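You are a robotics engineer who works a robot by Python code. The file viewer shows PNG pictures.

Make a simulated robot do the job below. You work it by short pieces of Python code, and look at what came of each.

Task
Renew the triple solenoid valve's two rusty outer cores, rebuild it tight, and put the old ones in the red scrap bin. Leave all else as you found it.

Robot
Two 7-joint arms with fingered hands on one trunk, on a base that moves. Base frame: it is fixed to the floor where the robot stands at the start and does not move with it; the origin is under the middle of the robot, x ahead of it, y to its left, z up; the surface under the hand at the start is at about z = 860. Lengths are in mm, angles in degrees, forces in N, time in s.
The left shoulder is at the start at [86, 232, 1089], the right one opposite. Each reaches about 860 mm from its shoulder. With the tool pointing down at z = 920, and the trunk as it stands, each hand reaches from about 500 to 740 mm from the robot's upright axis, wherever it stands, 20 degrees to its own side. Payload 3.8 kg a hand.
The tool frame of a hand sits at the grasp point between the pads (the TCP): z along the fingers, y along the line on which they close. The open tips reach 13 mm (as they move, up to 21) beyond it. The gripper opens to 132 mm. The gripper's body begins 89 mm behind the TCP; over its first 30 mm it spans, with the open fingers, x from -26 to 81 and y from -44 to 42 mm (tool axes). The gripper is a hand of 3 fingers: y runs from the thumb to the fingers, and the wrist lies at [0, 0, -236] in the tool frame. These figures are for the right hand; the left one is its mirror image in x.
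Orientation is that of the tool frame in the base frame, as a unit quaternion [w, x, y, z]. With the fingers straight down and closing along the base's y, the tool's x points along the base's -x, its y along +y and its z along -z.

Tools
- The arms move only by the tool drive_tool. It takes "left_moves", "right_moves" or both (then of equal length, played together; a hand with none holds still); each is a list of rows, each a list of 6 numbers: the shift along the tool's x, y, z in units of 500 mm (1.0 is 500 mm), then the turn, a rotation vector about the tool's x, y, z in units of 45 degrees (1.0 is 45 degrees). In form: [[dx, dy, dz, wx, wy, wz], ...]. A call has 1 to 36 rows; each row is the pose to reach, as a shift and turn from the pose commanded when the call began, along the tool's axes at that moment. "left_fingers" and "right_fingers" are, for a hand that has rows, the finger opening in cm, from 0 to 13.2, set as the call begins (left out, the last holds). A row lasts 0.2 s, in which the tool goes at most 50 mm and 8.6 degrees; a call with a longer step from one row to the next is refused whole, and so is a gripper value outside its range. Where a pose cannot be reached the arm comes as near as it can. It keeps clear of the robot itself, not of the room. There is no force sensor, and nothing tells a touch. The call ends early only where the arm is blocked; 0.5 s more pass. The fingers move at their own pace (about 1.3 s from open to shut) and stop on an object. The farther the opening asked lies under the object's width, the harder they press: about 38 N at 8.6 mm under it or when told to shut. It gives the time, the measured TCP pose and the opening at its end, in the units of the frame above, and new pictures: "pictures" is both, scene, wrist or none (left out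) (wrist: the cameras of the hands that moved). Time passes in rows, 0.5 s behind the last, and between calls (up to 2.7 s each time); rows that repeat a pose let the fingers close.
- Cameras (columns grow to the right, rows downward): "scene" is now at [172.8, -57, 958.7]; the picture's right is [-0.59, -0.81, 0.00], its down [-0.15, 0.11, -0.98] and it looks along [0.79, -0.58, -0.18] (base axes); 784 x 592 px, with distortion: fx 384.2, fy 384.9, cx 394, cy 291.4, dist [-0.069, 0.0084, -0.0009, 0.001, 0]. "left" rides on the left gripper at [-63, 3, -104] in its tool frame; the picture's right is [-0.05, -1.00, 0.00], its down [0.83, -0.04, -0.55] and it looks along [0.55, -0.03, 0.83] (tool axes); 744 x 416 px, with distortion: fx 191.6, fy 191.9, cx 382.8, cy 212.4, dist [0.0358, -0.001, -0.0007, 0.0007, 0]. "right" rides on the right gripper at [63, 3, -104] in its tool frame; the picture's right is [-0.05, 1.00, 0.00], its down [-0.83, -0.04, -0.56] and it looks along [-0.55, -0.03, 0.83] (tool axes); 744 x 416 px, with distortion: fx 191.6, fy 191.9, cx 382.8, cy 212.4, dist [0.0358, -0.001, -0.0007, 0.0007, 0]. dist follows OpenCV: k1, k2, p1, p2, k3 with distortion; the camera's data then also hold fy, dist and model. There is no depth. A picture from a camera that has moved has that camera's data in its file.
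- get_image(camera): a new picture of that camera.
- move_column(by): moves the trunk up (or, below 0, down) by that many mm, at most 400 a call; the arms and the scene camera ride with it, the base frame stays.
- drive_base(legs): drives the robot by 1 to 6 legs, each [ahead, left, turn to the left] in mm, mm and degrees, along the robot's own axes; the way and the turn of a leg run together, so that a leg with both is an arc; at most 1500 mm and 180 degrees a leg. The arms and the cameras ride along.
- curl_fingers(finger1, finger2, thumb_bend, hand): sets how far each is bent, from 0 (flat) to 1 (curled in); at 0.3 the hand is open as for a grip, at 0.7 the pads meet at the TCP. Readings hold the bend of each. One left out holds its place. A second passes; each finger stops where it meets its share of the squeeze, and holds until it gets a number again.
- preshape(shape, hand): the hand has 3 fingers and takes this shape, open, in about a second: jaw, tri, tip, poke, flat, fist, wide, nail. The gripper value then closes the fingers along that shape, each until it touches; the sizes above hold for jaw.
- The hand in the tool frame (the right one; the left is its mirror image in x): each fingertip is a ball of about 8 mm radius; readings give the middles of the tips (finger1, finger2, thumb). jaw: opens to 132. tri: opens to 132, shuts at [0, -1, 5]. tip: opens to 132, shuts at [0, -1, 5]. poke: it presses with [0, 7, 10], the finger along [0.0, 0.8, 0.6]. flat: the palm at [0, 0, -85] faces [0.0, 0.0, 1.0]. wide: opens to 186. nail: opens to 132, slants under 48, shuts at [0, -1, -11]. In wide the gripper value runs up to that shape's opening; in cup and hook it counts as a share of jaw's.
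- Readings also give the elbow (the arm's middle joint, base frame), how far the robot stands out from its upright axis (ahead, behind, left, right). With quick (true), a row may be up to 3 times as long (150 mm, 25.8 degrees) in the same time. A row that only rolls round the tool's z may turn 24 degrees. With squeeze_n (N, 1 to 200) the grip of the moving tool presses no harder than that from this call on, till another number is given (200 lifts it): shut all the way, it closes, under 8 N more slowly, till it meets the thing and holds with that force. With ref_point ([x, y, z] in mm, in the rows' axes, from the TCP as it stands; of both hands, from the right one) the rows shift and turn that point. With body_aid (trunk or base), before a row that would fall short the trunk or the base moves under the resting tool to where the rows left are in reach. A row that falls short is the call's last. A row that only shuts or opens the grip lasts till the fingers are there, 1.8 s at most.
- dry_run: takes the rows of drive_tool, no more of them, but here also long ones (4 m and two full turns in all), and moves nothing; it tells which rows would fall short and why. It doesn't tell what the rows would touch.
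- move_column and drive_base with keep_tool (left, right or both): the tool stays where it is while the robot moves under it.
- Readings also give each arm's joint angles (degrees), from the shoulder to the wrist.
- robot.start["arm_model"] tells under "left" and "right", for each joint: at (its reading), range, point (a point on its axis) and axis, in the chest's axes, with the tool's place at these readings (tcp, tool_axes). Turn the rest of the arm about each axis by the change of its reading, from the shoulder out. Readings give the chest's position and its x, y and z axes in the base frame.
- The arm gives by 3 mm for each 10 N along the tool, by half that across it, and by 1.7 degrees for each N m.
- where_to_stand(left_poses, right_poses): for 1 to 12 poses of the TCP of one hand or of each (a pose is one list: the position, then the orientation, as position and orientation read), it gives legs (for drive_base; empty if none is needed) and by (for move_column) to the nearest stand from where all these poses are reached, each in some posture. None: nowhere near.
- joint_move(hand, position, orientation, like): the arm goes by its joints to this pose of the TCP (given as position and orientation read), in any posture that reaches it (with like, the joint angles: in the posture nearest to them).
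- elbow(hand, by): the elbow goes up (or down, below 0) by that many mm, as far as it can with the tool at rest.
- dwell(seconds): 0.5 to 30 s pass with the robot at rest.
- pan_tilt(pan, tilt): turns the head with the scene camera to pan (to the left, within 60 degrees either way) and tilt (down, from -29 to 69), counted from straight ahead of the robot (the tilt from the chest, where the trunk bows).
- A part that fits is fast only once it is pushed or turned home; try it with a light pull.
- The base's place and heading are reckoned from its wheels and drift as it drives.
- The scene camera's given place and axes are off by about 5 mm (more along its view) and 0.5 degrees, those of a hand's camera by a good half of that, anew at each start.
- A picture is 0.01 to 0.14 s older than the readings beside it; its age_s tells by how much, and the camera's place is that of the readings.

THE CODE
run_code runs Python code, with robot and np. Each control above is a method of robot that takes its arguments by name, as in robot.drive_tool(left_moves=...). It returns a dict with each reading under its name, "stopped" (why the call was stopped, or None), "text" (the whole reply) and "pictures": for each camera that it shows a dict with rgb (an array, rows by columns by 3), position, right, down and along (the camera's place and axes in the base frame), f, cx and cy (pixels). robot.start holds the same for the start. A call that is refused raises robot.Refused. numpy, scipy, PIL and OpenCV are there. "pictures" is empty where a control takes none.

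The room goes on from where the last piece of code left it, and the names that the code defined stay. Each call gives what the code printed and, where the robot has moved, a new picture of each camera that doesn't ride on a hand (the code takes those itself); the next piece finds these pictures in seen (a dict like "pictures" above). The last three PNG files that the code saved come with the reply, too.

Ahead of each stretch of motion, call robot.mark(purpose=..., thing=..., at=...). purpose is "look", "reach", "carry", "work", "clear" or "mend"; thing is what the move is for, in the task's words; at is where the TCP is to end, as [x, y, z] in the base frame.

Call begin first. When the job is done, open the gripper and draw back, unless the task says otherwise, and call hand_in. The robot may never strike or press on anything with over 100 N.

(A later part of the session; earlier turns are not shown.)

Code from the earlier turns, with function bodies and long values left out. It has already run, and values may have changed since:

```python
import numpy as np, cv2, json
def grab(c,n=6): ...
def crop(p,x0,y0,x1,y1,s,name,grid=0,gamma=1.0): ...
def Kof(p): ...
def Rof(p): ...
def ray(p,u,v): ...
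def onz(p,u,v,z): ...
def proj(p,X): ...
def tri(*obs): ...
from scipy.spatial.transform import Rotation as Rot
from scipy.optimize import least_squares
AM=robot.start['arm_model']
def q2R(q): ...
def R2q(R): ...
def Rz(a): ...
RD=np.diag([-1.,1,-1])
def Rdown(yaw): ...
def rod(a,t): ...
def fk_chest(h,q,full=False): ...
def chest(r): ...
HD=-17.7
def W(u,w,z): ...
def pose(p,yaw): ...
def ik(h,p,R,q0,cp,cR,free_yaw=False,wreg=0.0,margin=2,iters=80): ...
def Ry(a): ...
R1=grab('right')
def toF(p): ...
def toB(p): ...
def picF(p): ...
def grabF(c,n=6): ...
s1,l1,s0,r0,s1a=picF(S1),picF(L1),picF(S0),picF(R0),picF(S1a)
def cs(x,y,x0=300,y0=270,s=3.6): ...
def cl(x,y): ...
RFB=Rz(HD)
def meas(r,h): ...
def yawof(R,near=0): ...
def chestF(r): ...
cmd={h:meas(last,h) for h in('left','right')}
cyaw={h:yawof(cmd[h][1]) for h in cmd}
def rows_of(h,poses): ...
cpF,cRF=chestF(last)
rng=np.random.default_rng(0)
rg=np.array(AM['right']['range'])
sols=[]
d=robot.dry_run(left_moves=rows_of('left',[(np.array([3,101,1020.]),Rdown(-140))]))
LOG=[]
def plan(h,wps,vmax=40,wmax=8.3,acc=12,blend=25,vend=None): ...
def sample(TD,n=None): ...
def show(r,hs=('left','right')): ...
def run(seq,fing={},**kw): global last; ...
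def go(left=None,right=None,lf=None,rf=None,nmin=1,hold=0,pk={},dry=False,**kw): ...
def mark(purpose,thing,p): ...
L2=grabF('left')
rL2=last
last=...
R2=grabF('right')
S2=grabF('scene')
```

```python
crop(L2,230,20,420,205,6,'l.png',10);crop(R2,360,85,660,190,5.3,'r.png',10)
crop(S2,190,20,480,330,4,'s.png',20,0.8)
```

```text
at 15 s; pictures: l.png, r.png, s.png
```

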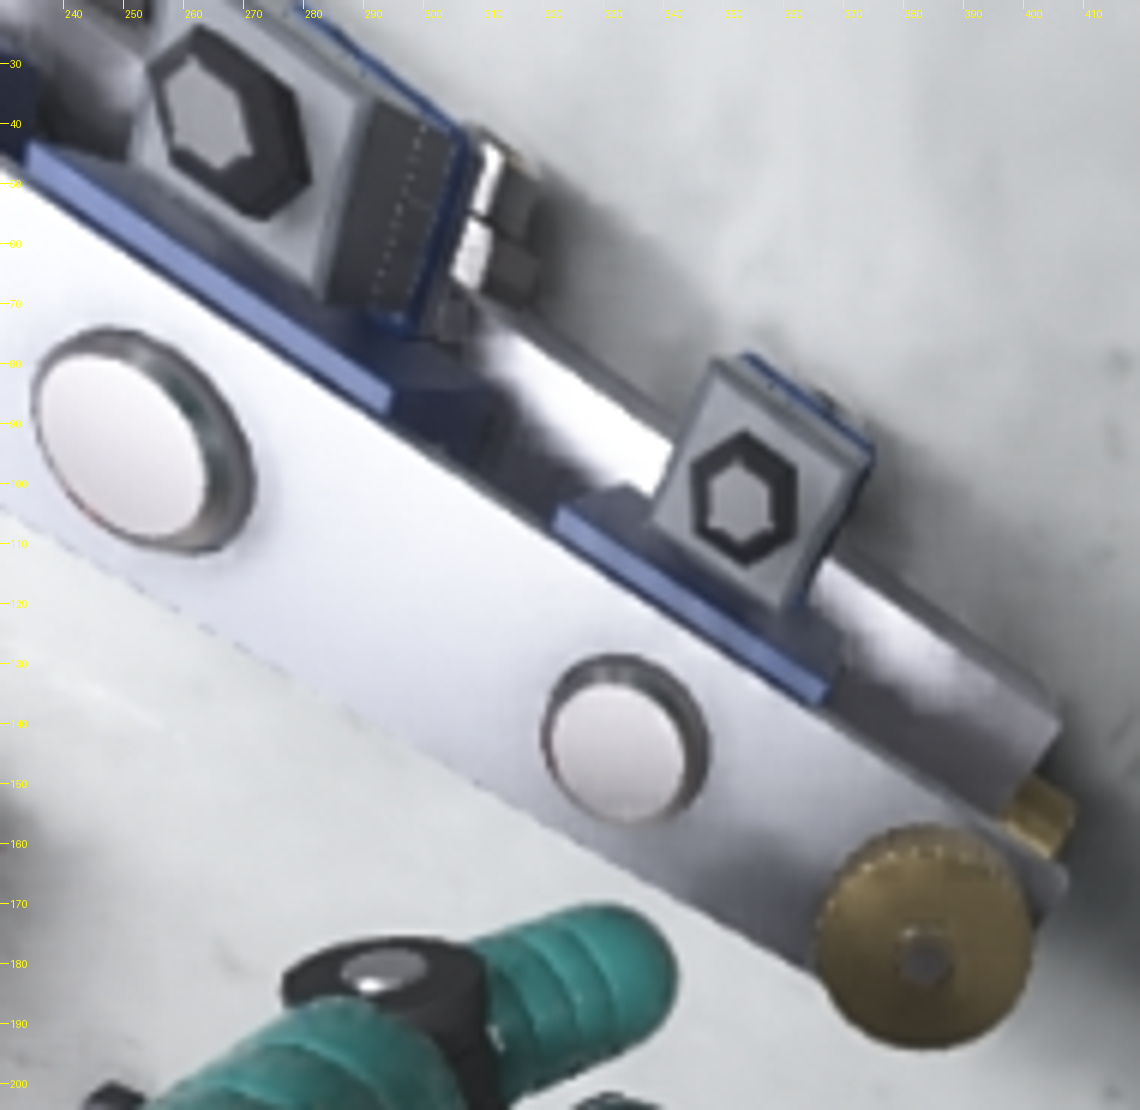

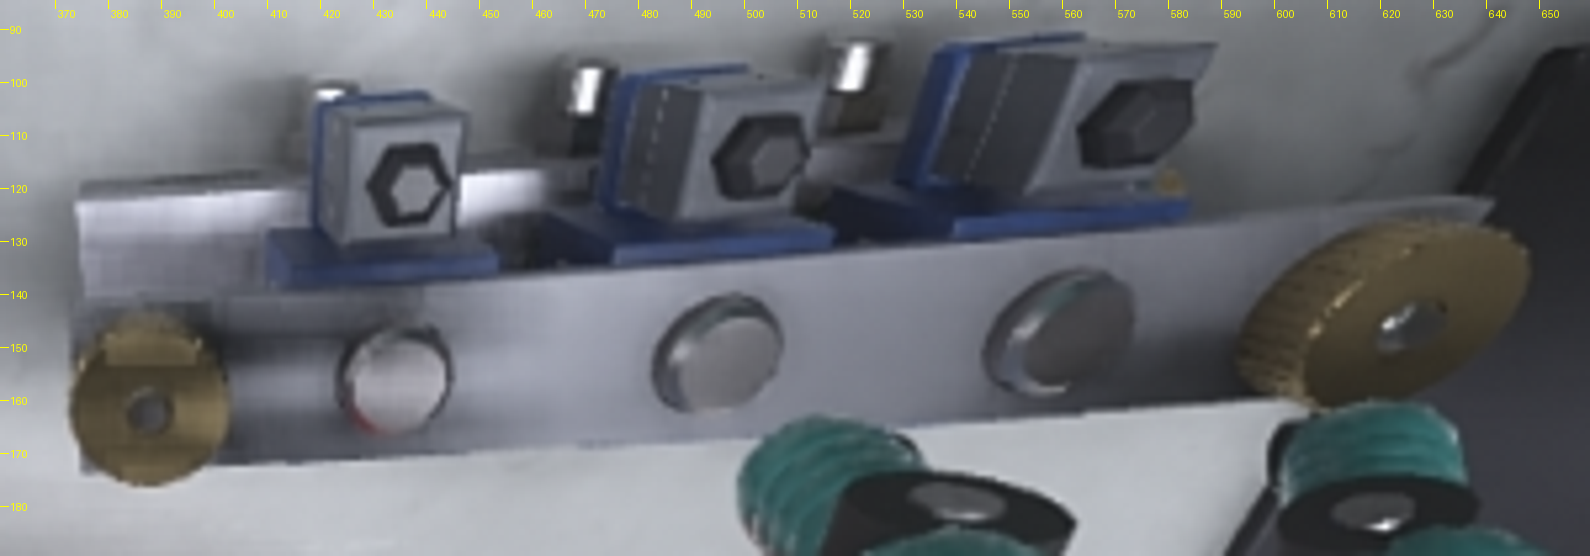

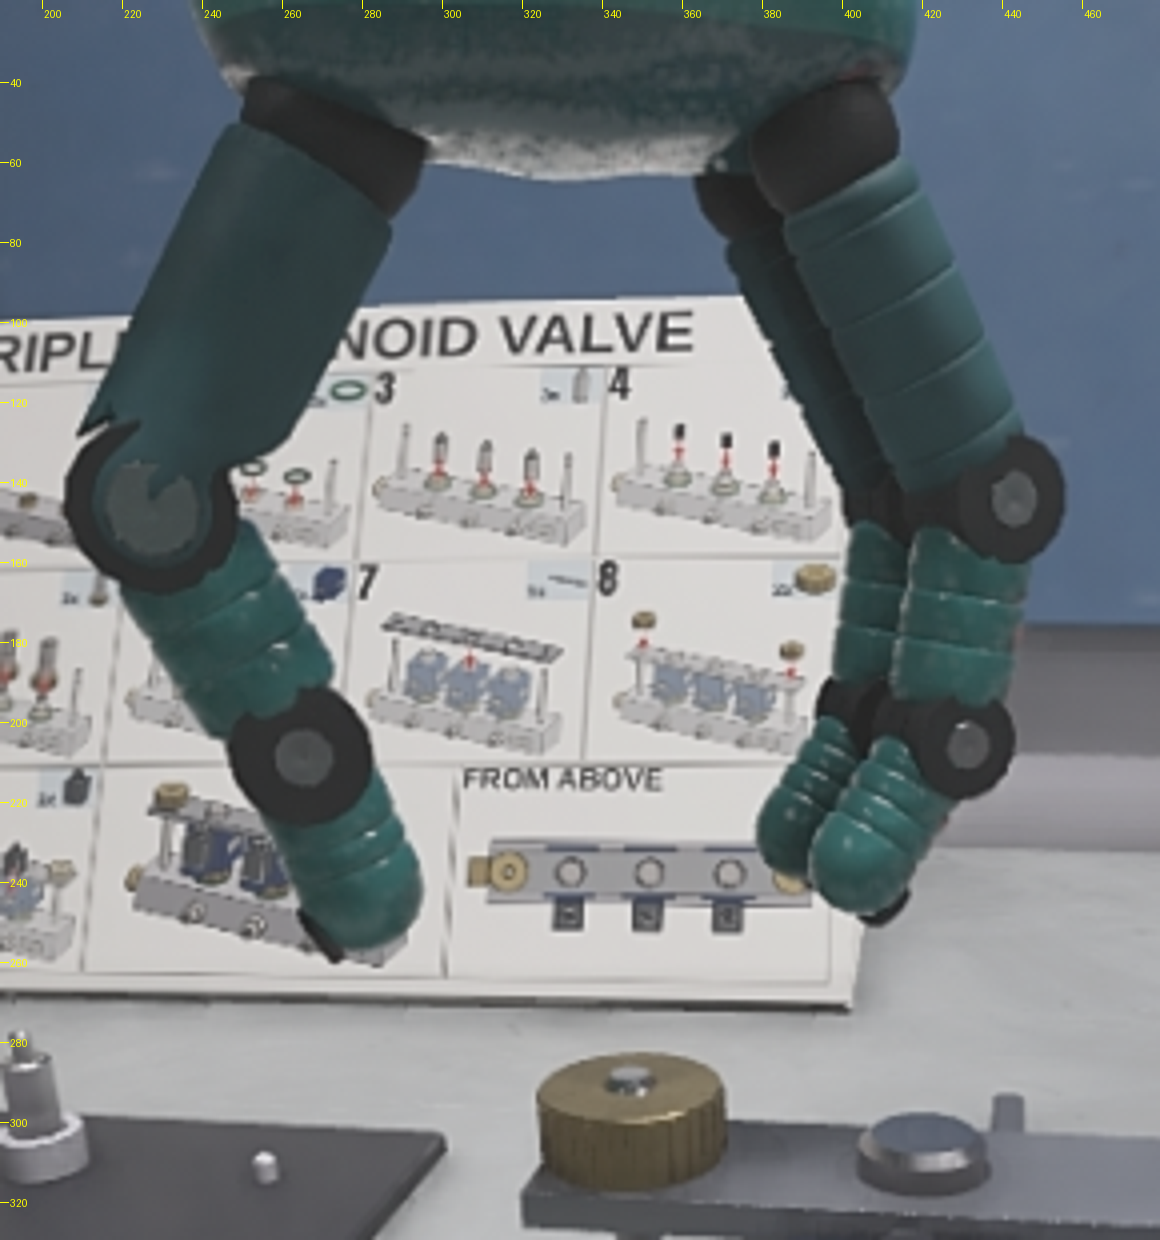

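```python
V={}  # name -> (cam, pic, pre)
OBS=[] # (view, point, u, v, sigma)
def addview(n,cam,pic,pre=False): V[n]=(cam,pic,pre)
def addobs(n,d,x0=0,y0=0,s=1,sig=0.35):
    for k,(x,y) in d.items():
        u,v=(x,y) if s==1 else cs(x,y,x0,y0,s)
        OBS.append((n,k,u,v,sig))
addview('s0','scene',s0,True);addview('r0','right',r0,True);addview('s1','scene',s1);addview('l1','left',l1);addview('r1','right',picF(R1))
addview('L2','left',L2);addview('R2','right',R2);addview('S2','scene',S2)
addobs('s0',dict(studL=(251,106),studR=(1322,108),t1=(520,152),t2=(828,152),t3=(1113,149)),335,200,7,0.5)
addobs('s0',dict(peg1=(1307,303),peg2=(1327,243),peg3=(1339,200),core1=(873,134),core3=(1016,63),sock2=(981,238)),20,250,6,0.5)
addobs('r0',dict(studL=(1240,456),studR=(591,317),t1=(1094,408),t2=(920,371),t3=(740,330),peg3=(1262,638)),280,160,6,0.4)
addobs('s1',dict(studL=(171,76),studR=(1430,127),t1=(434,128),t2=(777,143),t3=(1130,158),p1=(418,228),p2=(810,247),p3=(1217,265),manBL=(152,360),manFR=(1462,594)),300,270,3.6,0.4)
addobs('s1',dict(peg1=(898,558),peg2=(1120,352),peg3=(1280,203),core1=(480,343),core3=(974,48),sock2=(800,303),boss1=(204,453),boss2=(511,279)),0,270,5,0.35)
addobs('l1',dict(studL=(477,484),studR=(994,509),t1=(599,483),t2=(742,491),t3=(879,498),p1=(611,559),p2=(743,566),p3=(873,571),manBL=(501,392)),150,0,3.5,0.4)
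addobs('l1',dict(peg1=(1079,558),peg2=(965,285),sock2=(681,254),boss1=(596,516),boss2=(396,226),core1=(745,549)),0,0,5,0.5)
addobs('L2',dict(studL=(927,960),t1=(616,751),t2=(123,450),p1=(741,502),p2=(204,113),manFL=(1061,724)),230,20,6,0.3)
addobs('L2',dict(peg2=(866,485),peg3=(814,534),sock2=(930,523)),0,0,2,0.6)
addobs('R2',dict(studR=(150,412),t3=(398,384),t2=(730,357),t1=(1078,331),studL=(1417,322),p3=(416,190),p2=(777,158),p1=(1160,119),manFR=(76,204)),360,85,5.3,0.35)
addobs('R2',dict(peg1=(1353,258),sock2=(1395,357)),0,0,2,0.7)
addobs('r1',dict(studR=(1154,295),t3=(1204,290),t2=(1275,284),t1=(1352,278),studL=(1424,273),peg2=(1394,324),peg3=(1344,379)),0,0,2,0.7)
addobs('S2',dict(studL=(631,1075),t1=(922,1137),peg3=(264,1159)),190,20,4,0.35)
addobs('s1',dict(manFL=(87,503)),300,270,3.6,0.5)
PRI={}  # point -> (xyz, sigmas)
def corr(p,m,n=None,pre=None):
    R=Rof(p);pos=np.array(p['position'],float)
    pos=pos+R.T@m[:3];R=Rot.from_rotvec(np.radians(m[3:])).as_matrix()@R
    if n is not None: pos=pos+n[:3];R=R@Rot.from_rotvec(np.radians(n[3:])).as_matrix()
    if pre is not None: M=Rz(pre[2]);pos=M@pos+np.r_[pre[:2],0];R=R@M.T
    q=dict(p);q.update(position=pos,right=R[0],down=R[1],along=R[2]);return q
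def fproj(q,X):
    c=(np.atleast_2d(X)-q['position'])@np.array([q['right'],q['down'],q['along']]).T
    x=c[:,0]/c[:,2];y=c[:,1]/c[:,2];k1,k2,p1,p2,_=q['dist'];r2=x*x+y*y;f=1+k1*r2+k2*r2*r2
    return np.c_[q['f']*(x*f+2*p1*x*y+p2*(r2+2*x*x))+q['cx'],q['fy']*(y*f+p1*(r2+2*y*y)+2*p2*x*y)+q['cy']]
MNT={c:np.zeros(6) for c in('scene','left','right')};PT={};VC={}
def BA(verbose=True):
    names=sorted({o[1] for o in OBS});vs=list(V);cams=list(MNT)
    for k in names:
        if k not in PT:
            ob=[(V[o[0]][1],o[2],o[3]) for o in OBS if o[1]==k]
            PT[k]=tri(*ob)[0] if len(ob)>1 else np.array(PRI[k][0],float)
    x0=np.r_[np.concatenate([MNT[c] for c in cams]),np.zeros(3),np.zeros(6*len(vs)),np.concatenate([PT[k] for k in names])]
    byv={v:[o for o in OBS if o[0]==v] for v in vs}
    def un(x):
        m={c:x[6*i:6*i+6] for i,c in enumerate(cams)};pre=x[18:21];n={v:x[21+6*i:27+6*i] for i,v in enumerate(vs)}
        P_={k:x[21+6*len(vs)+3*i:24+6*len(vs)+3*i] for i,k in enumerate(names)};return m,pre,n,P_
    def res(x):
        m,pre,n,P_=un(x);out=[]
        for v in vs:
            if not byv[v]:continue
            c,p,ip=V[v];q=corr(p,m[c],n[v],pre if ip else None)
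            uv=fproj(q,np.array([P_[o[1]] for o in byv[v]]))
            out.append(((uv-np.array([o[2:4] for o in byv[v]]))/np.array([[o[4]] for o in byv[v]])).ravel())
        out+= [m['scene']/[3,3,5,.4,.4,.4],m['left']/[1.8,1.8,2.5,.25,.25,.25],m['right']/[1.8,1.8,2.5,.25,.25,.25],pre/[6,6,.6]]
        out+=[n[v]/([.4,.4,.4,.12,.12,.12]) for v in vs]
        out+=[(P_[k]-PRI[k][0])/PRI[k][1] for k in PRI if k in P_]
        out.append(np.array([P_['t1'][2]-P_['t2'][2],P_['t3'][2]-P_['t2'][2],P_['studL'][2]-P_['studR'][2],P_['peg1'][2]-P_['peg2'][2],P_['peg3'][2]-P_['peg2'][2],P_['core1'][2]-P_['core3'][2],P_['manFL'][2]-P_['manFR'][2]])/0.15)
        return np.concatenate(out)
    s=least_squares(res,x0,loss='soft_l1',f_scale=2,max_nfev=30)
    m,pre,n,P_=un(s.x);MNT.update(m);PT.update(P_)
    for v in vs: VC[v]=corr(V[v][1],m[V[v][0]],n[v],pre if V[v][2] else None)
    sd=np.sqrt(np.diag(np.linalg.inv(s.jac.T@s.jac)));ms,_,_,Ps=un(sd)
    if verbose:
        for c in cams: print(c,np.round(m[c],2).tolist(),np.round(ms[c],2).tolist())
        print('pre',pre)
        for k in names: print(k,P_[k],'+-',Ps[k])
        for o in OBS:
            e=fproj(VC[o[0]],P_[o[1]])[0]-o[2:4]
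            if np.linalg.norm(e)>2.5*o[4]: print('res',o[:2],e)
BA()
```

```text
scene [-0.53, -1.07, 6.6, -0.28, -0.07, -0.32] [0.87, 1.57, 1.27, 0.13, 0.17, 0.11]
left [-0.89, -0.49, -0.97, 0.23, -0.0, 0.01] [0.68, 1.01, 1.42, 0.16, 0.14, 0.15]
right [0.09, 1.4, 3.23, -0.1, -0.01, 0.08] [0.89, 1.09, 1.55, 0.16, 0.12, 0.14]
pre [ 3.9 -3.1  0.2]
boss1 [ 16.5 389.9 881.2] +- [1.2 2.1 2. ]
boss2 [ 85.1 388.8 882. ] +- [1.2 2.  2. ]
core1 [ 16.4 319.7 909.6] +- [1.  1.5 1.8]
core3 [156.9 321.3 909.6] +- [1.7 1.8 1.8]
manBL [ 26.2 114.4 892.4] +- [0.8 0.7 1.8]
manFL [-20.3 114.6 892.1] +- [0.7 0.7 1.8]
manFR [ -19.1 -121.6  892. ] +- [0.8 0.9 1.8]
p1 [-28.5  54.9 956.3] +- [0.6 0.5 1.7]
p2 [-28.2  -3.1 956.6] +- [0.6 0.5 1.6]
p3 [-27.6 -61.5 956.7] +- [0.6 0.6 1.7]
peg1 [ 16.6 250.1 875.1] +- [0.8 1.2 1.9]
peg2 [ 86.1 250.2 875.1] +- [0.9 1.2 1.9]
peg3 [157.1 251.3 875. ] +- [1.2 1.4 1.9]
sock2 [ 85.9 319.3 880.9] +- [1.  1.6 1.9]
studL [  3.2 100.6 966.7] +- [0.6 0.6 1.6]
studR [   4.2 -107.3  966.8] +- [0.7 0.7 1.6]
t1 [  3.3  54.8 959. ] +- [0.5 0.5 1.6]
t2 [  3.9  -2.9 958.9] +- [0.5 0.5 1.6]
t3 [  4.3 -61.  958.9] +- [0.6 0.6 1.6]
at 15 s; pictures: none, as the robot has not moved
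```

```python
from PIL import ImageDraw
def cal(p,c): return corr(p,MNT[c])
def tipsF(r,h):
    p,R=meas(r,h);return np.array([p+R@np.array(t) for t in r[h+'_fingertips']])
def circ(c,rad,n=48): 
    a=np.linspace(0,2*np.pi,n+1);return np.array(c,float)+rad*np.c_[np.cos(a),np.sin(a),0*a]
def ball(q,c,rad,n=36):
    d=np.array(c)-q['position'];D=np.linalg.norm(d);d/=D;e1=np.cross(d,[0.3,0.2,1]);e1/=np.linalg.norm(e1);e2=np.cross(d,e1)
    a=np.linspace(0,2*np.pi,n+1);return np.array(c)+rad/np.sqrt(1-(rad/D)**2)*(np.outer(np.cos(a),e1)+np.outer(np.sin(a),e2))
def over(q,box,s,name,curves=(),dots=(),gamma=0.85,grid=10):
    x0,y0,x1,y1=[int(v) for v in box];H,Wd=q['rgb'].shape[:2];x0=max(0,x0);y0=max(0,y0);x1=min(Wd,x1);y1=min(H,y1)
    im=crop(q,x0,y0,x1,y1,s,name,grid,gamma);d=ImageDraw.Draw(im)
    cols=[(255,0,0),(0,255,0),(0,255,255),(255,0,255),(255,160,0)]
    for i,cv in enumerate(curves):
        uv=(fproj(q,np.array(cv,float))-[x0,y0]+0.5)*s;d.line([tuple(a) for a in uv],fill=cols[i%5],width=1)
    for X in dots:
        u,v=((fproj(q,np.array(X,float))-[x0,y0]+0.5)*s)[0];d.line([(u-4,v),(u+4,v)],fill=(255,0,0));d.line([(u,v-4),(u,v+4)],fill=(255,0,0))
    im.save(name);print(name,'origin',x0,y0,'scale',s);return im
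rS2=last
over(VC['S2'],(250,200,440,330),8,'s.png',[ball(VC['S2'],t,7.5) for t in tipsF(rS2,'left')]+[circ([3.2,100.6,965.5],13),circ([3.2,100.6,954],13)],tipsF(rS2,'left'))
over(VC['L2'],(300,150,470,240),9,'l.png',[ball(VC['L2'],t,7.5) for t in tipsF(rL2,'left')]+[circ([3.2,100.6,965.5],13)],tipsF(rL2,'left'))
over(VC['R2'],(235,150,545,240),5,'r.png',[ball(VC['R2'],t,7.5) for t in tipsF(rS2,'right')],tipsF(rS2,'right'))
```

```text
s.png origin 250 200 scale 8
l.png origin 300 150 scale 9
r.png origin 235 150 scale 5
at 15 s; pictures: s.png, l.png, r.png
```

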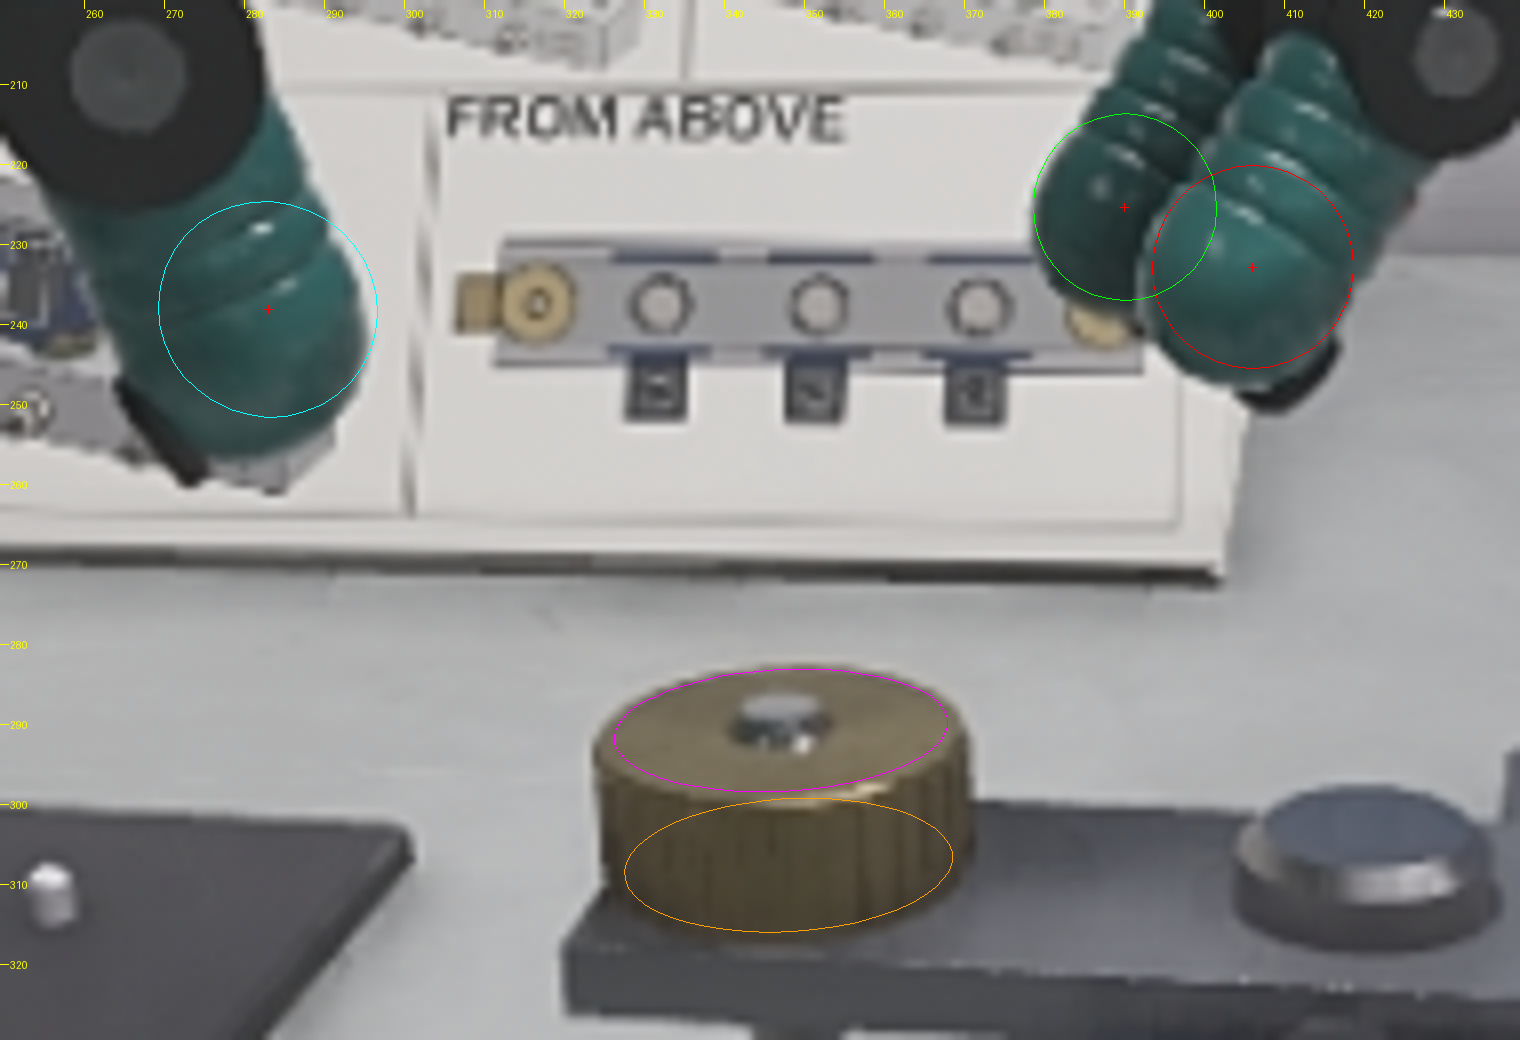

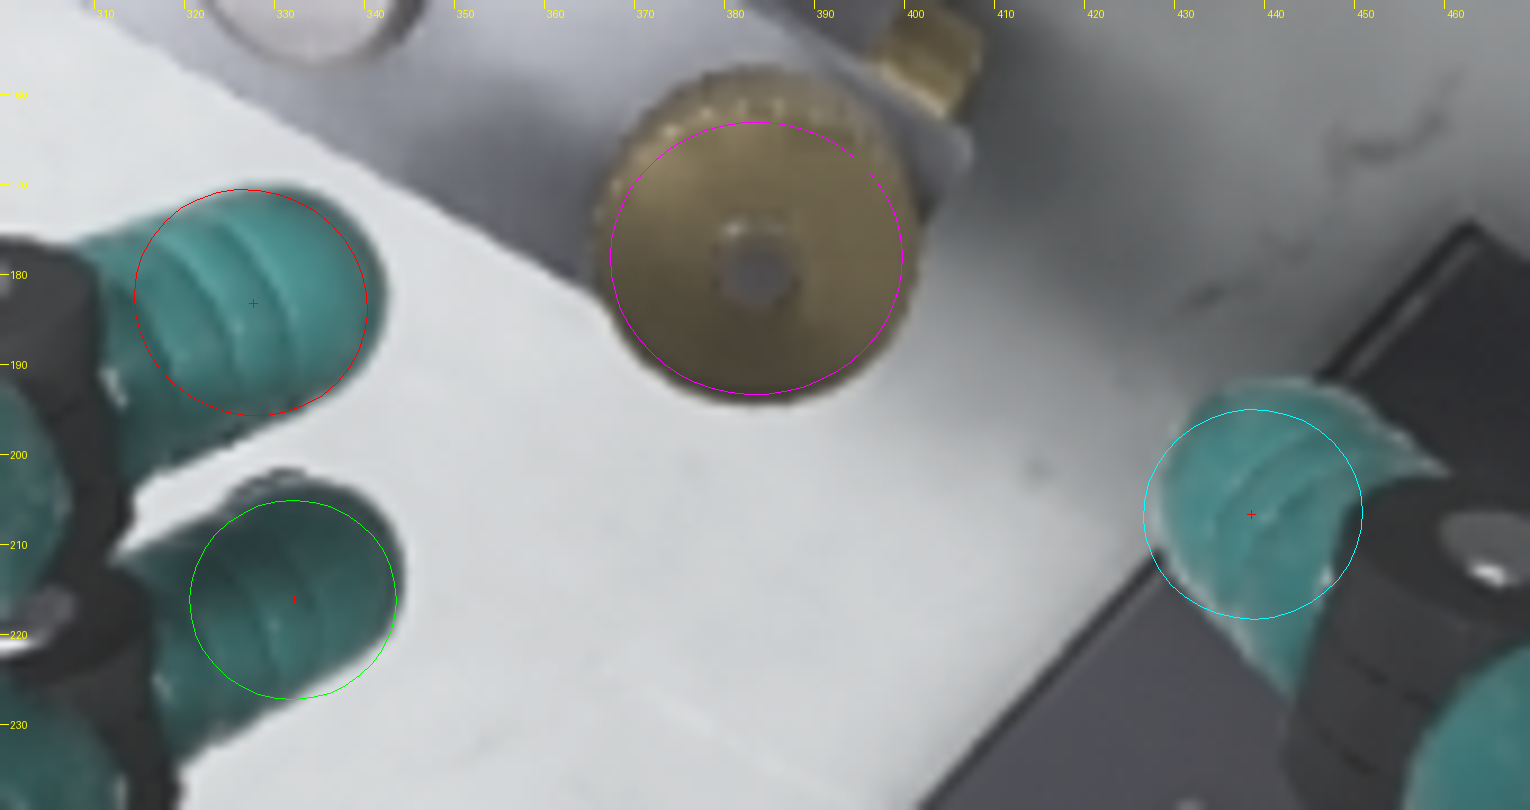

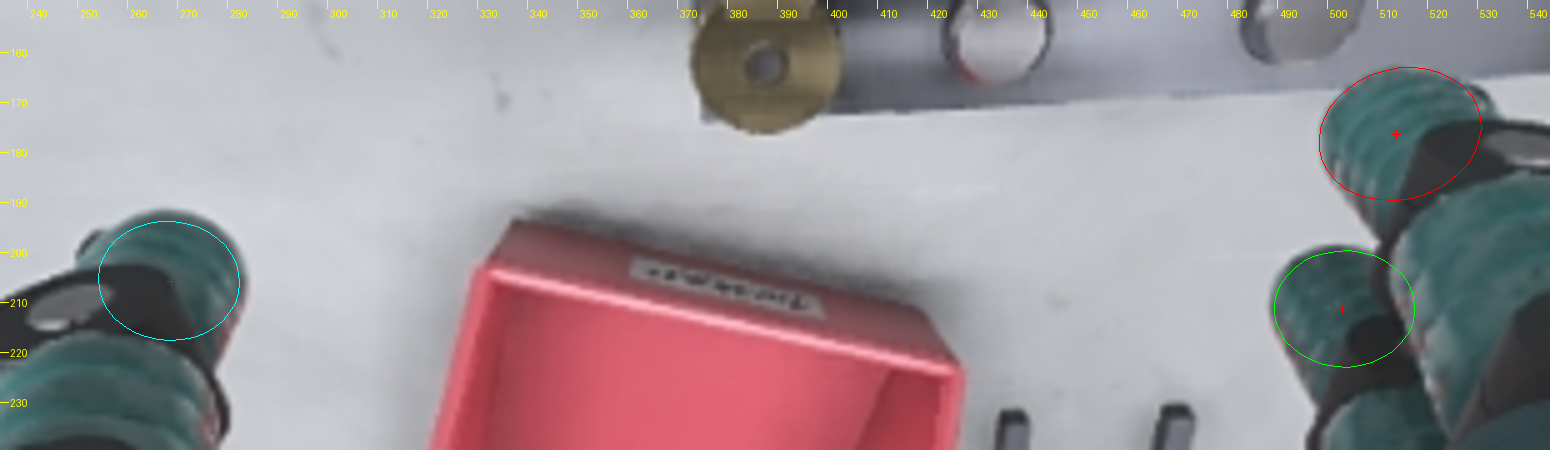

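```python
AX={'left':np.array([0,1.5,0.]),'right':np.array([0,1.5,0.])}
def axpt(h): return cmd[h][0]+cmd[h][1]@AX[h]
_plan=plan
def plan(h,wps,**k):
    sv=cmd[h];cmd[h]=(axpt(h),sv[1])
    try: return _plan(h,wps,**k)
    finally: cmd[h]=sv
def poses_of(h,s): return [(np.array(x[:3])-Rdown(x[3])@AX[h],Rdown(x[3])) for x in s]
def run(seq,fing={},quiet=False,**kw):
    global last
    a={};ps={h:poses_of(h,s) for h,s in seq.items()}
    for h in seq:
        a[h+'_moves']=rows_of(h,ps[h])
        if h in fing: a[h+'_fingers']=fing[h]/10
    r=robot.drive_tool(**a,**kw);last=r
    for h,s in seq.items():
        cmd[h]=ps[h][-1];cyaw[h]=float(s[-1][3])
    LOG.append((dict(cmd),{k:v for k,v in r.items() if k!='pictures'}))
    if not quiet or r['stopped']: show(r,list(seq))
    return r
def here(h): return np.r_[axpt(h),cyaw[h]]
def grip(left=None,right=None,n=1,**kw):
    f={h:v for h,v in(('left',left),('right',right)) if v is not None}
    return run({h:np.array([here(h)]*n) for h in f},f,**kw)
def rebase(h,dp,drot=(0,0,0)):
    cmd[h]=(cmd[h][0]+np.array(dp,float),Rot.from_rotvec(np.radians(drot)).as_matrix()@cmd[h][1])
def centre(r,h,rt=0.0):
    """circle through the three tips (thumb radius larger by rt): centre in tool frame, in F, radius"""
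    t=np.array(r[h+'_fingertips'])
    s=least_squares(lambda x:np.linalg.norm(t[:,:2]-x[:2],axis=1)-x[2]-[0,0,rt],[0,0,20]).x
    p,R=meas(r,h);c=np.array([s[0],s[1],t[:,2].mean()]);return c,p+R@c,round(s[2],1)
rebase('left',[0.7,-0.1,0.8],[-0.15,-0.08,0]);rebase('right',[0.3,0.3,0])
NL=np.array([3.2,100.6]);NR=np.array([4.2,-107.3])
mark('reach','thumb nuts',[*NL,966])
r=go(left=[(*NL,985,-150,20),(*NL,966.3,-150,7)],right=[(*NR,990,0,25),(*NR,966.3,0,7)],lf=42,rf=42)
S3=grabF('scene');rS3=last
q=cal(S3,'scene')
over(q,(290,230,430,340),10,'a.png',[ball(q,t,7.5) for t in tipsF(last,'left')])
over(q,(630,240,784,360),10,'b.png',[ball(q,t,7.5) for t in tipsF(last,'right')])
```

```text
left pos [  1.7 101.3 965.4] err [-0.8 -0.6 -0.9] yaw -150.0 rot err [ 0.  -0.1 -0. ] w 41.5 tips [[-12.5, 28.6, 4.4], [12.4, 28.8, 4.6], [-0.5, -29.9, 3.4]] q [92.0, 47.0, -66.0, 107.0, -89.0, 94.0, -160.0]
right pos [   3.4 -109.7  965.9] err [-0.8 -0.9 -0.4] yaw -0.1 rot err [ 0.3  0.3 -0.1] w 42.5 tips [[10.8, 25.6, 4.6], [-12.0, 24.3, 3.4], [-0.2, -31.8, 3.6]] q [105.0, 60.0, -86.0, 111.0, -80.0, 79.0, 161.0]
a.png origin 290 230 scale 10
b.png origin 630 240 scale 10
at 17 s; pictures: scene, a.png, b.png
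```

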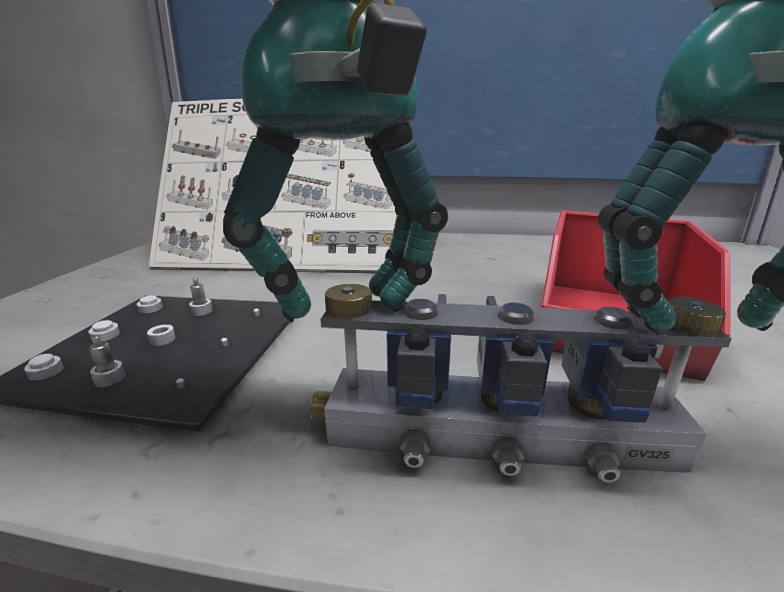

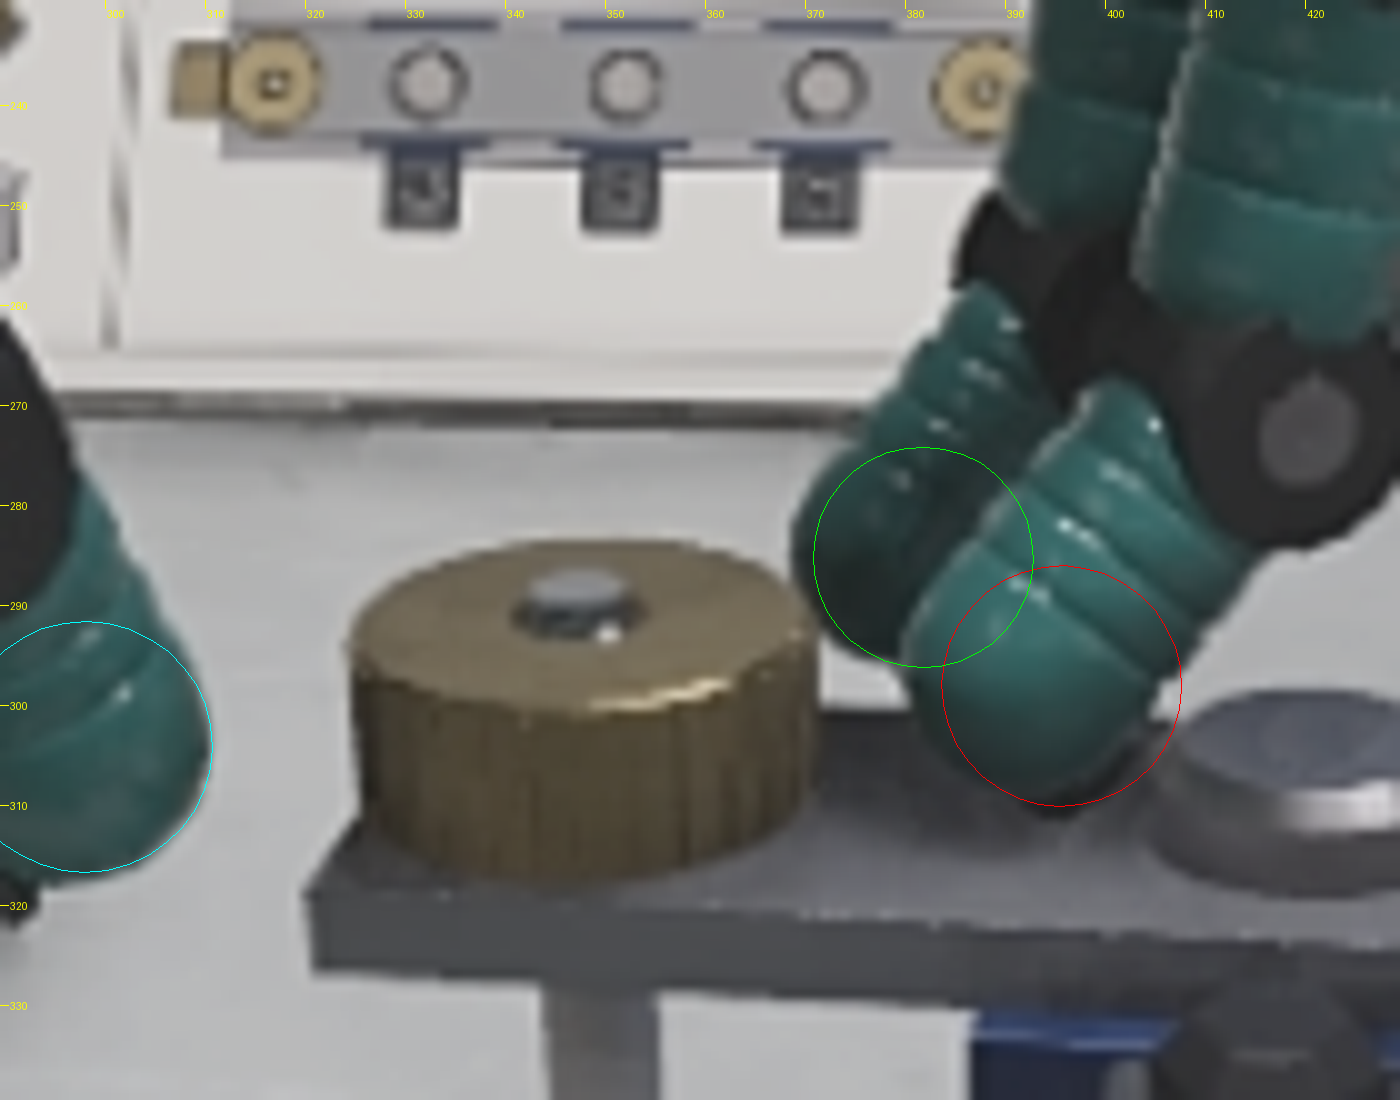

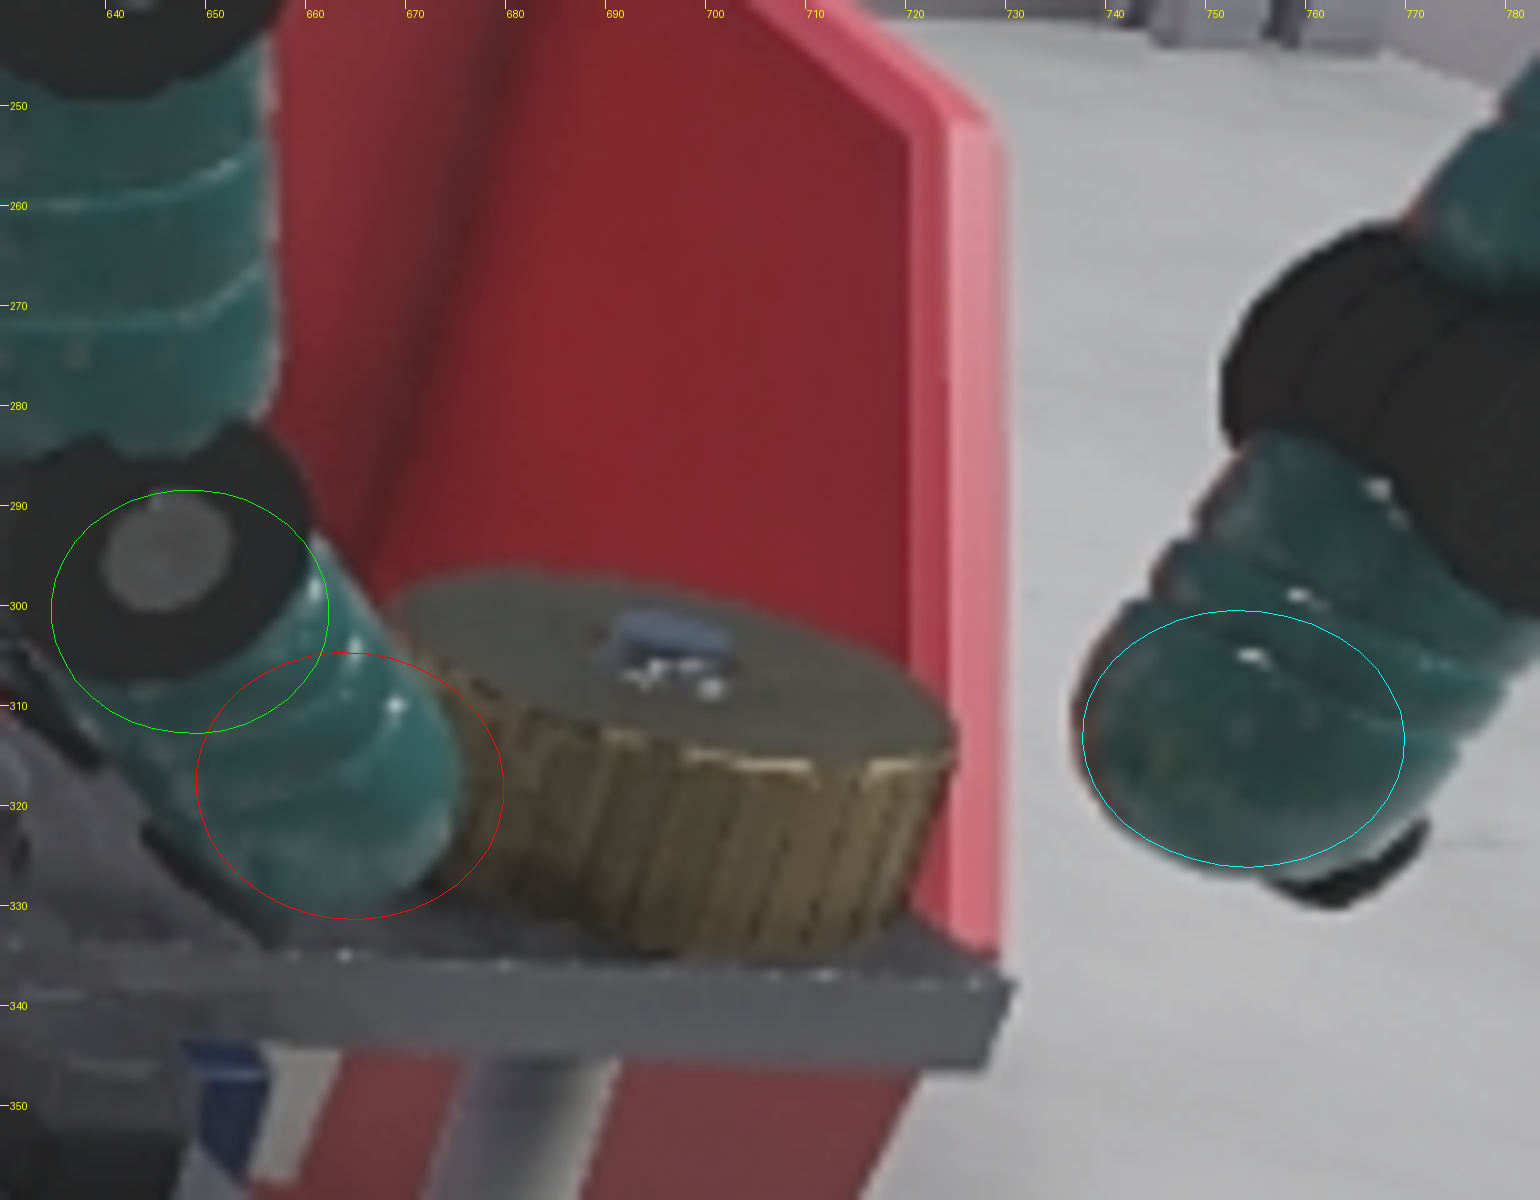

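```python
L3=grabF('left');R3=grabF('right')
q=cal(L3,'left');over(q,(290,130,480,260),7,'a.png',[ball(q,t,7.5) for t in tipsF(last,'left')]+[circ([*NL,965.3],14)])
q=cal(R3,'right');over(q,(300,130,500,260),7,'b.png',[ball(q,t,7.5) for t in tipsF(last,'right')]+[circ([*NR,965.3],14)])
print(L3['position'],R3['position'],last['text'])
```

```text
a.png origin 290 130 scale 7
b.png origin 300 130 scale 7
[ -52.2   67.3 1069.2] [ -59.4 -106.7 1070.8] clock: 16.7
left_position: [552.8, -304.7, 965.4]
left_orientation: [0.0, 0.994, 0.107, 0.001]
left_gripper_width: 41.5
left_shape: jaw
left_bend: [0.58, 0.58, 0.58]
left_fingertips: [[-12.5, 28.6, 4.4], [12.4, 28.8, 4.6], [-0.5, -29.9, 3.4]]
left_joint angles: [91.7, 47.1, -65.8, 107.2, -89.3, 94.4, -160.3]
left_elbow: [560.4, -6.7, 1177.5]
right_position: [490.3, -506.2, 965.9]
right_orientation: [-0.002, 0.155, 0.988, 0.003]
right_gripper_width: 42.5
right_shape: jaw
right_bend: [0.6, 0.6, 0.56]
right_fingertips: [[10.8, 25.6, 4.6], [-12.0, 24.3, 3.4], [-0.2, -31.8, 3.6]]
right_joint angles: [104.9, 60.1, -86.2, 111.1, -79.7, 78.7, 161.4]
right_elbow: [295.3, -726.1, 1255.4]
left joints allow a turn about the tool's z of: [10.0, -330.0]
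right joints allow a turn about the tool's z of: [10.0, -330.0]
trunk travel left (down, up): [-465.0, 17.0]
robot x, y, heading: [128.0, -245.6, -18.1]
stands out: [476.0, 280.0, 422.0, 474.0]
chest position: [123.3, -244.8, 1169.0]
chest axes: [[0.9307, -0.3036, -0.204], [0.3102, 0.9507, -0.0001], [0.194, -0.0632, 0.979]]
head pan, tilt: [8.0, 22.1]
at 17 s; pictures: a.png, b.png
```

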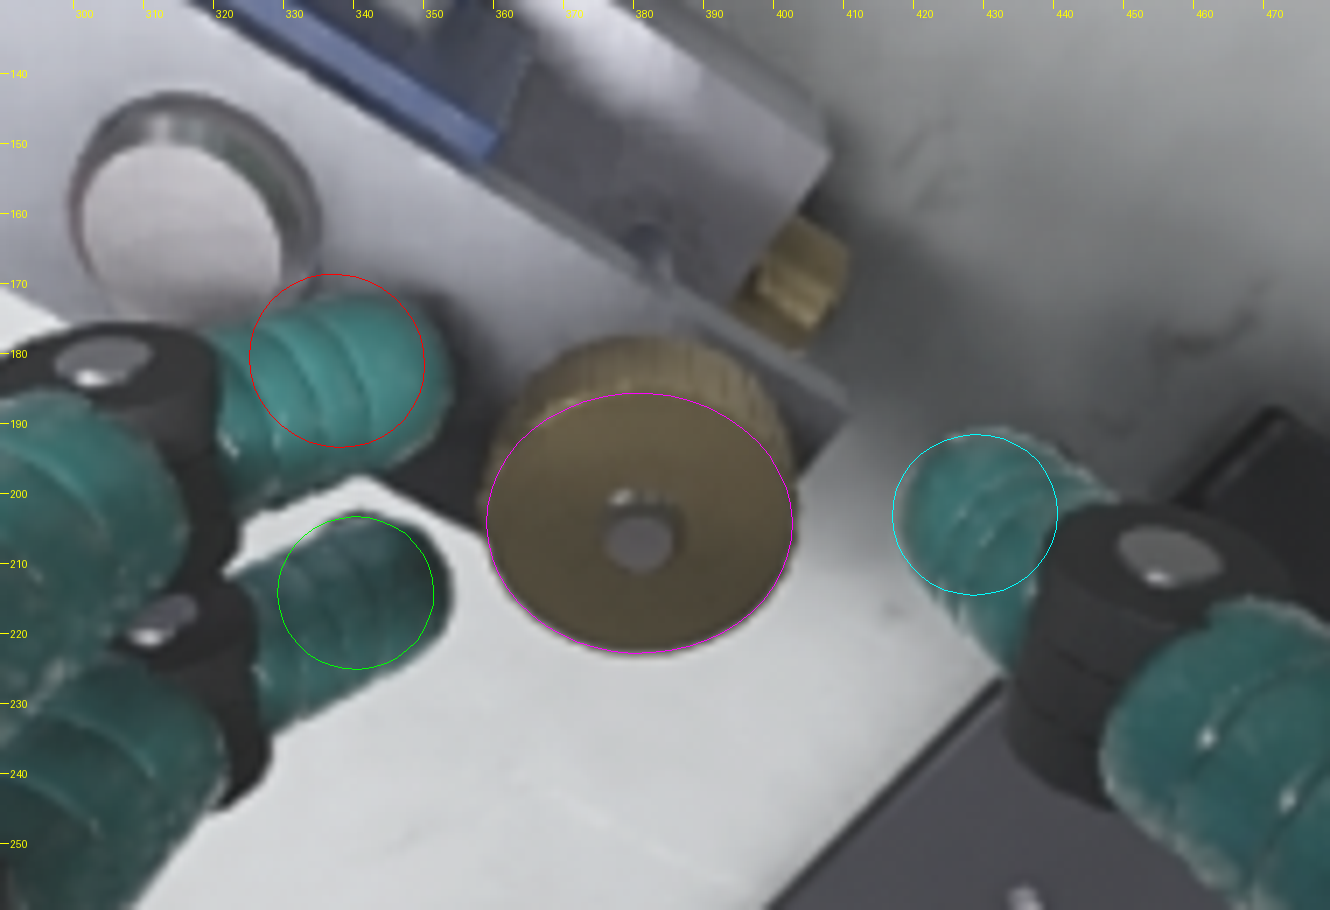

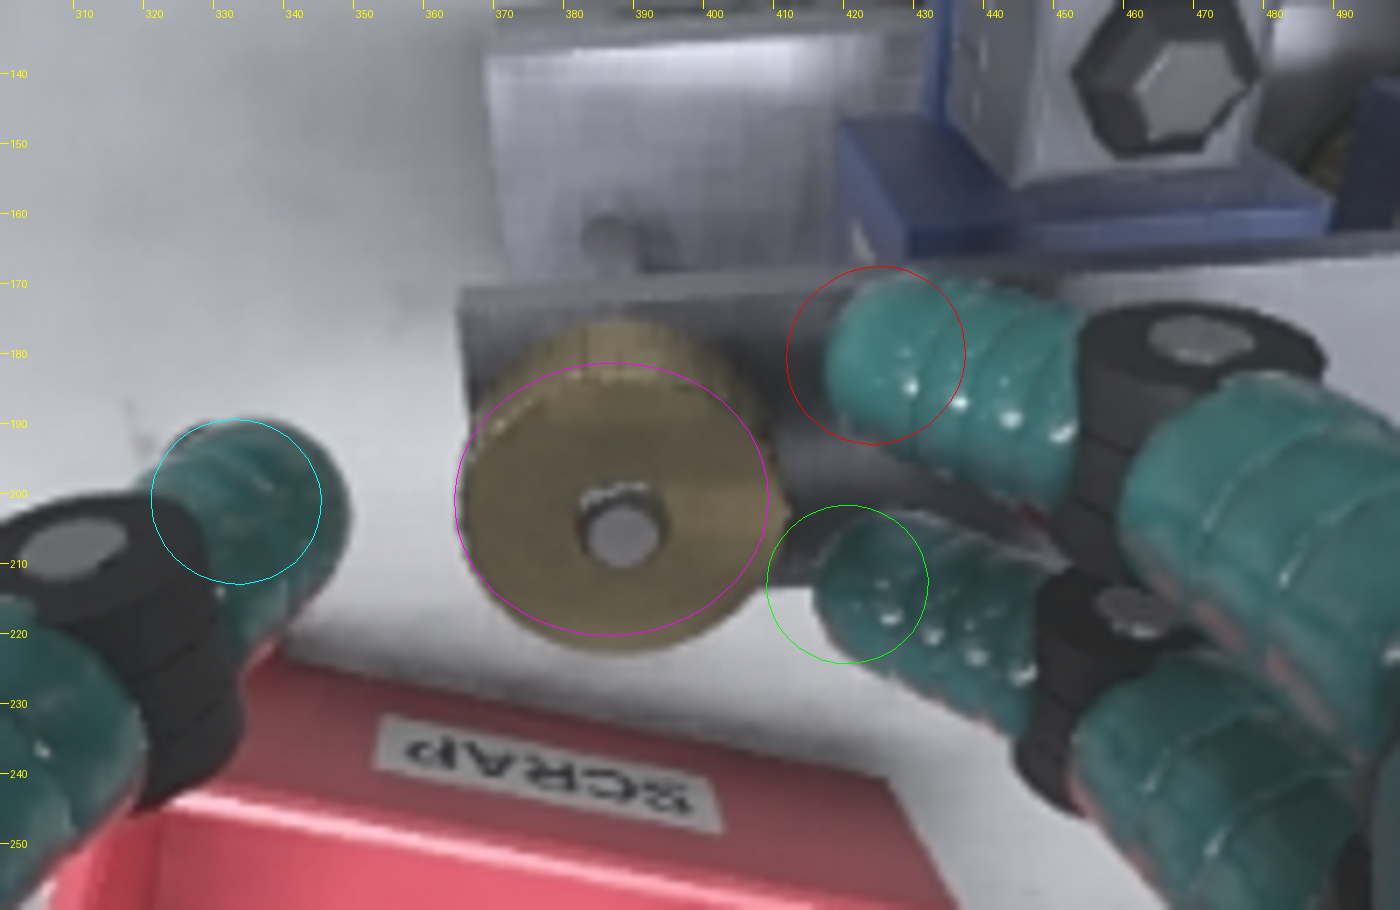

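```python
rebase('left',[-0.5,-0.3,-0.6]);rebase('right',[-0.4,-0.4,0])
r=go(left=[(*NL,967.3,-150,3)],right=[(*NR,967.5,0,3)],lf=0,rf=0,hold=4)
for h in cmd: print(centre(r,h,0.5))
L4=grabF('left');R4=grabF('right');S4=grabF('scene');rS4=last
q=cal(L4,'left');over(q,(310,140,460,250),7,'a.png',[ball(q,t,7.5) for t in tipsF(last,'left')]+[circ([*NL,965.3],14)])
q=cal(R4,'right');over(q,(310,140,460,250),7,'b.png',[ball(q,t,7.5) for t in tipsF(last,'right')]+[circ([*NR,965.3],14)])
q=cal(S4,'scene');over(q,(280,230,780,360),3.2,'c.png',[ball(q,t,7.5) for h in cmd for t in tipsF(last,h)])
```

```text
left pos [  0.9 102.2 966.2] err [-1.6  0.3 -1.1] yaw -150.1 rot err [ 0.2 -0.2 -0.1] w 20.8 tips [[-12.1, 18.1, 4.5], [12.7, 20.1, 4.3], [0.0, -15.7, 2.4]] q [92.0, 47.0, -66.0, 107.0, -89.0, 94.0, -160.0]
right pos [   2.1 -109.1  965.7] err [-2.1 -0.3 -1.8] yaw -0.2 rot err [ 0.2  0.3 -0.2] w 26.7 tips [[12.2, 13.6, 2.9], [-12.8, 19.1, 4.4], [-0.2, -17.9, 0.3]] q [105.0, 60.0, -86.0, 111.0, -80.0, 79.0, 162.0]
(array([1.5, 4.2, 3.7]), array([  4.3,  99.3, 962.5]), np.float64(19.5))
(array([-3.5,  1.9,  2.5]), array([   5.6, -107.2,  963.2]), np.float64(19.6))
a.png origin 310 140 scale 7
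b.png origin 310 140 scale 7
c.png origin 280 230 scale 3.2
at 18 s; pictures: scene, a.png, b.png, c.png
```

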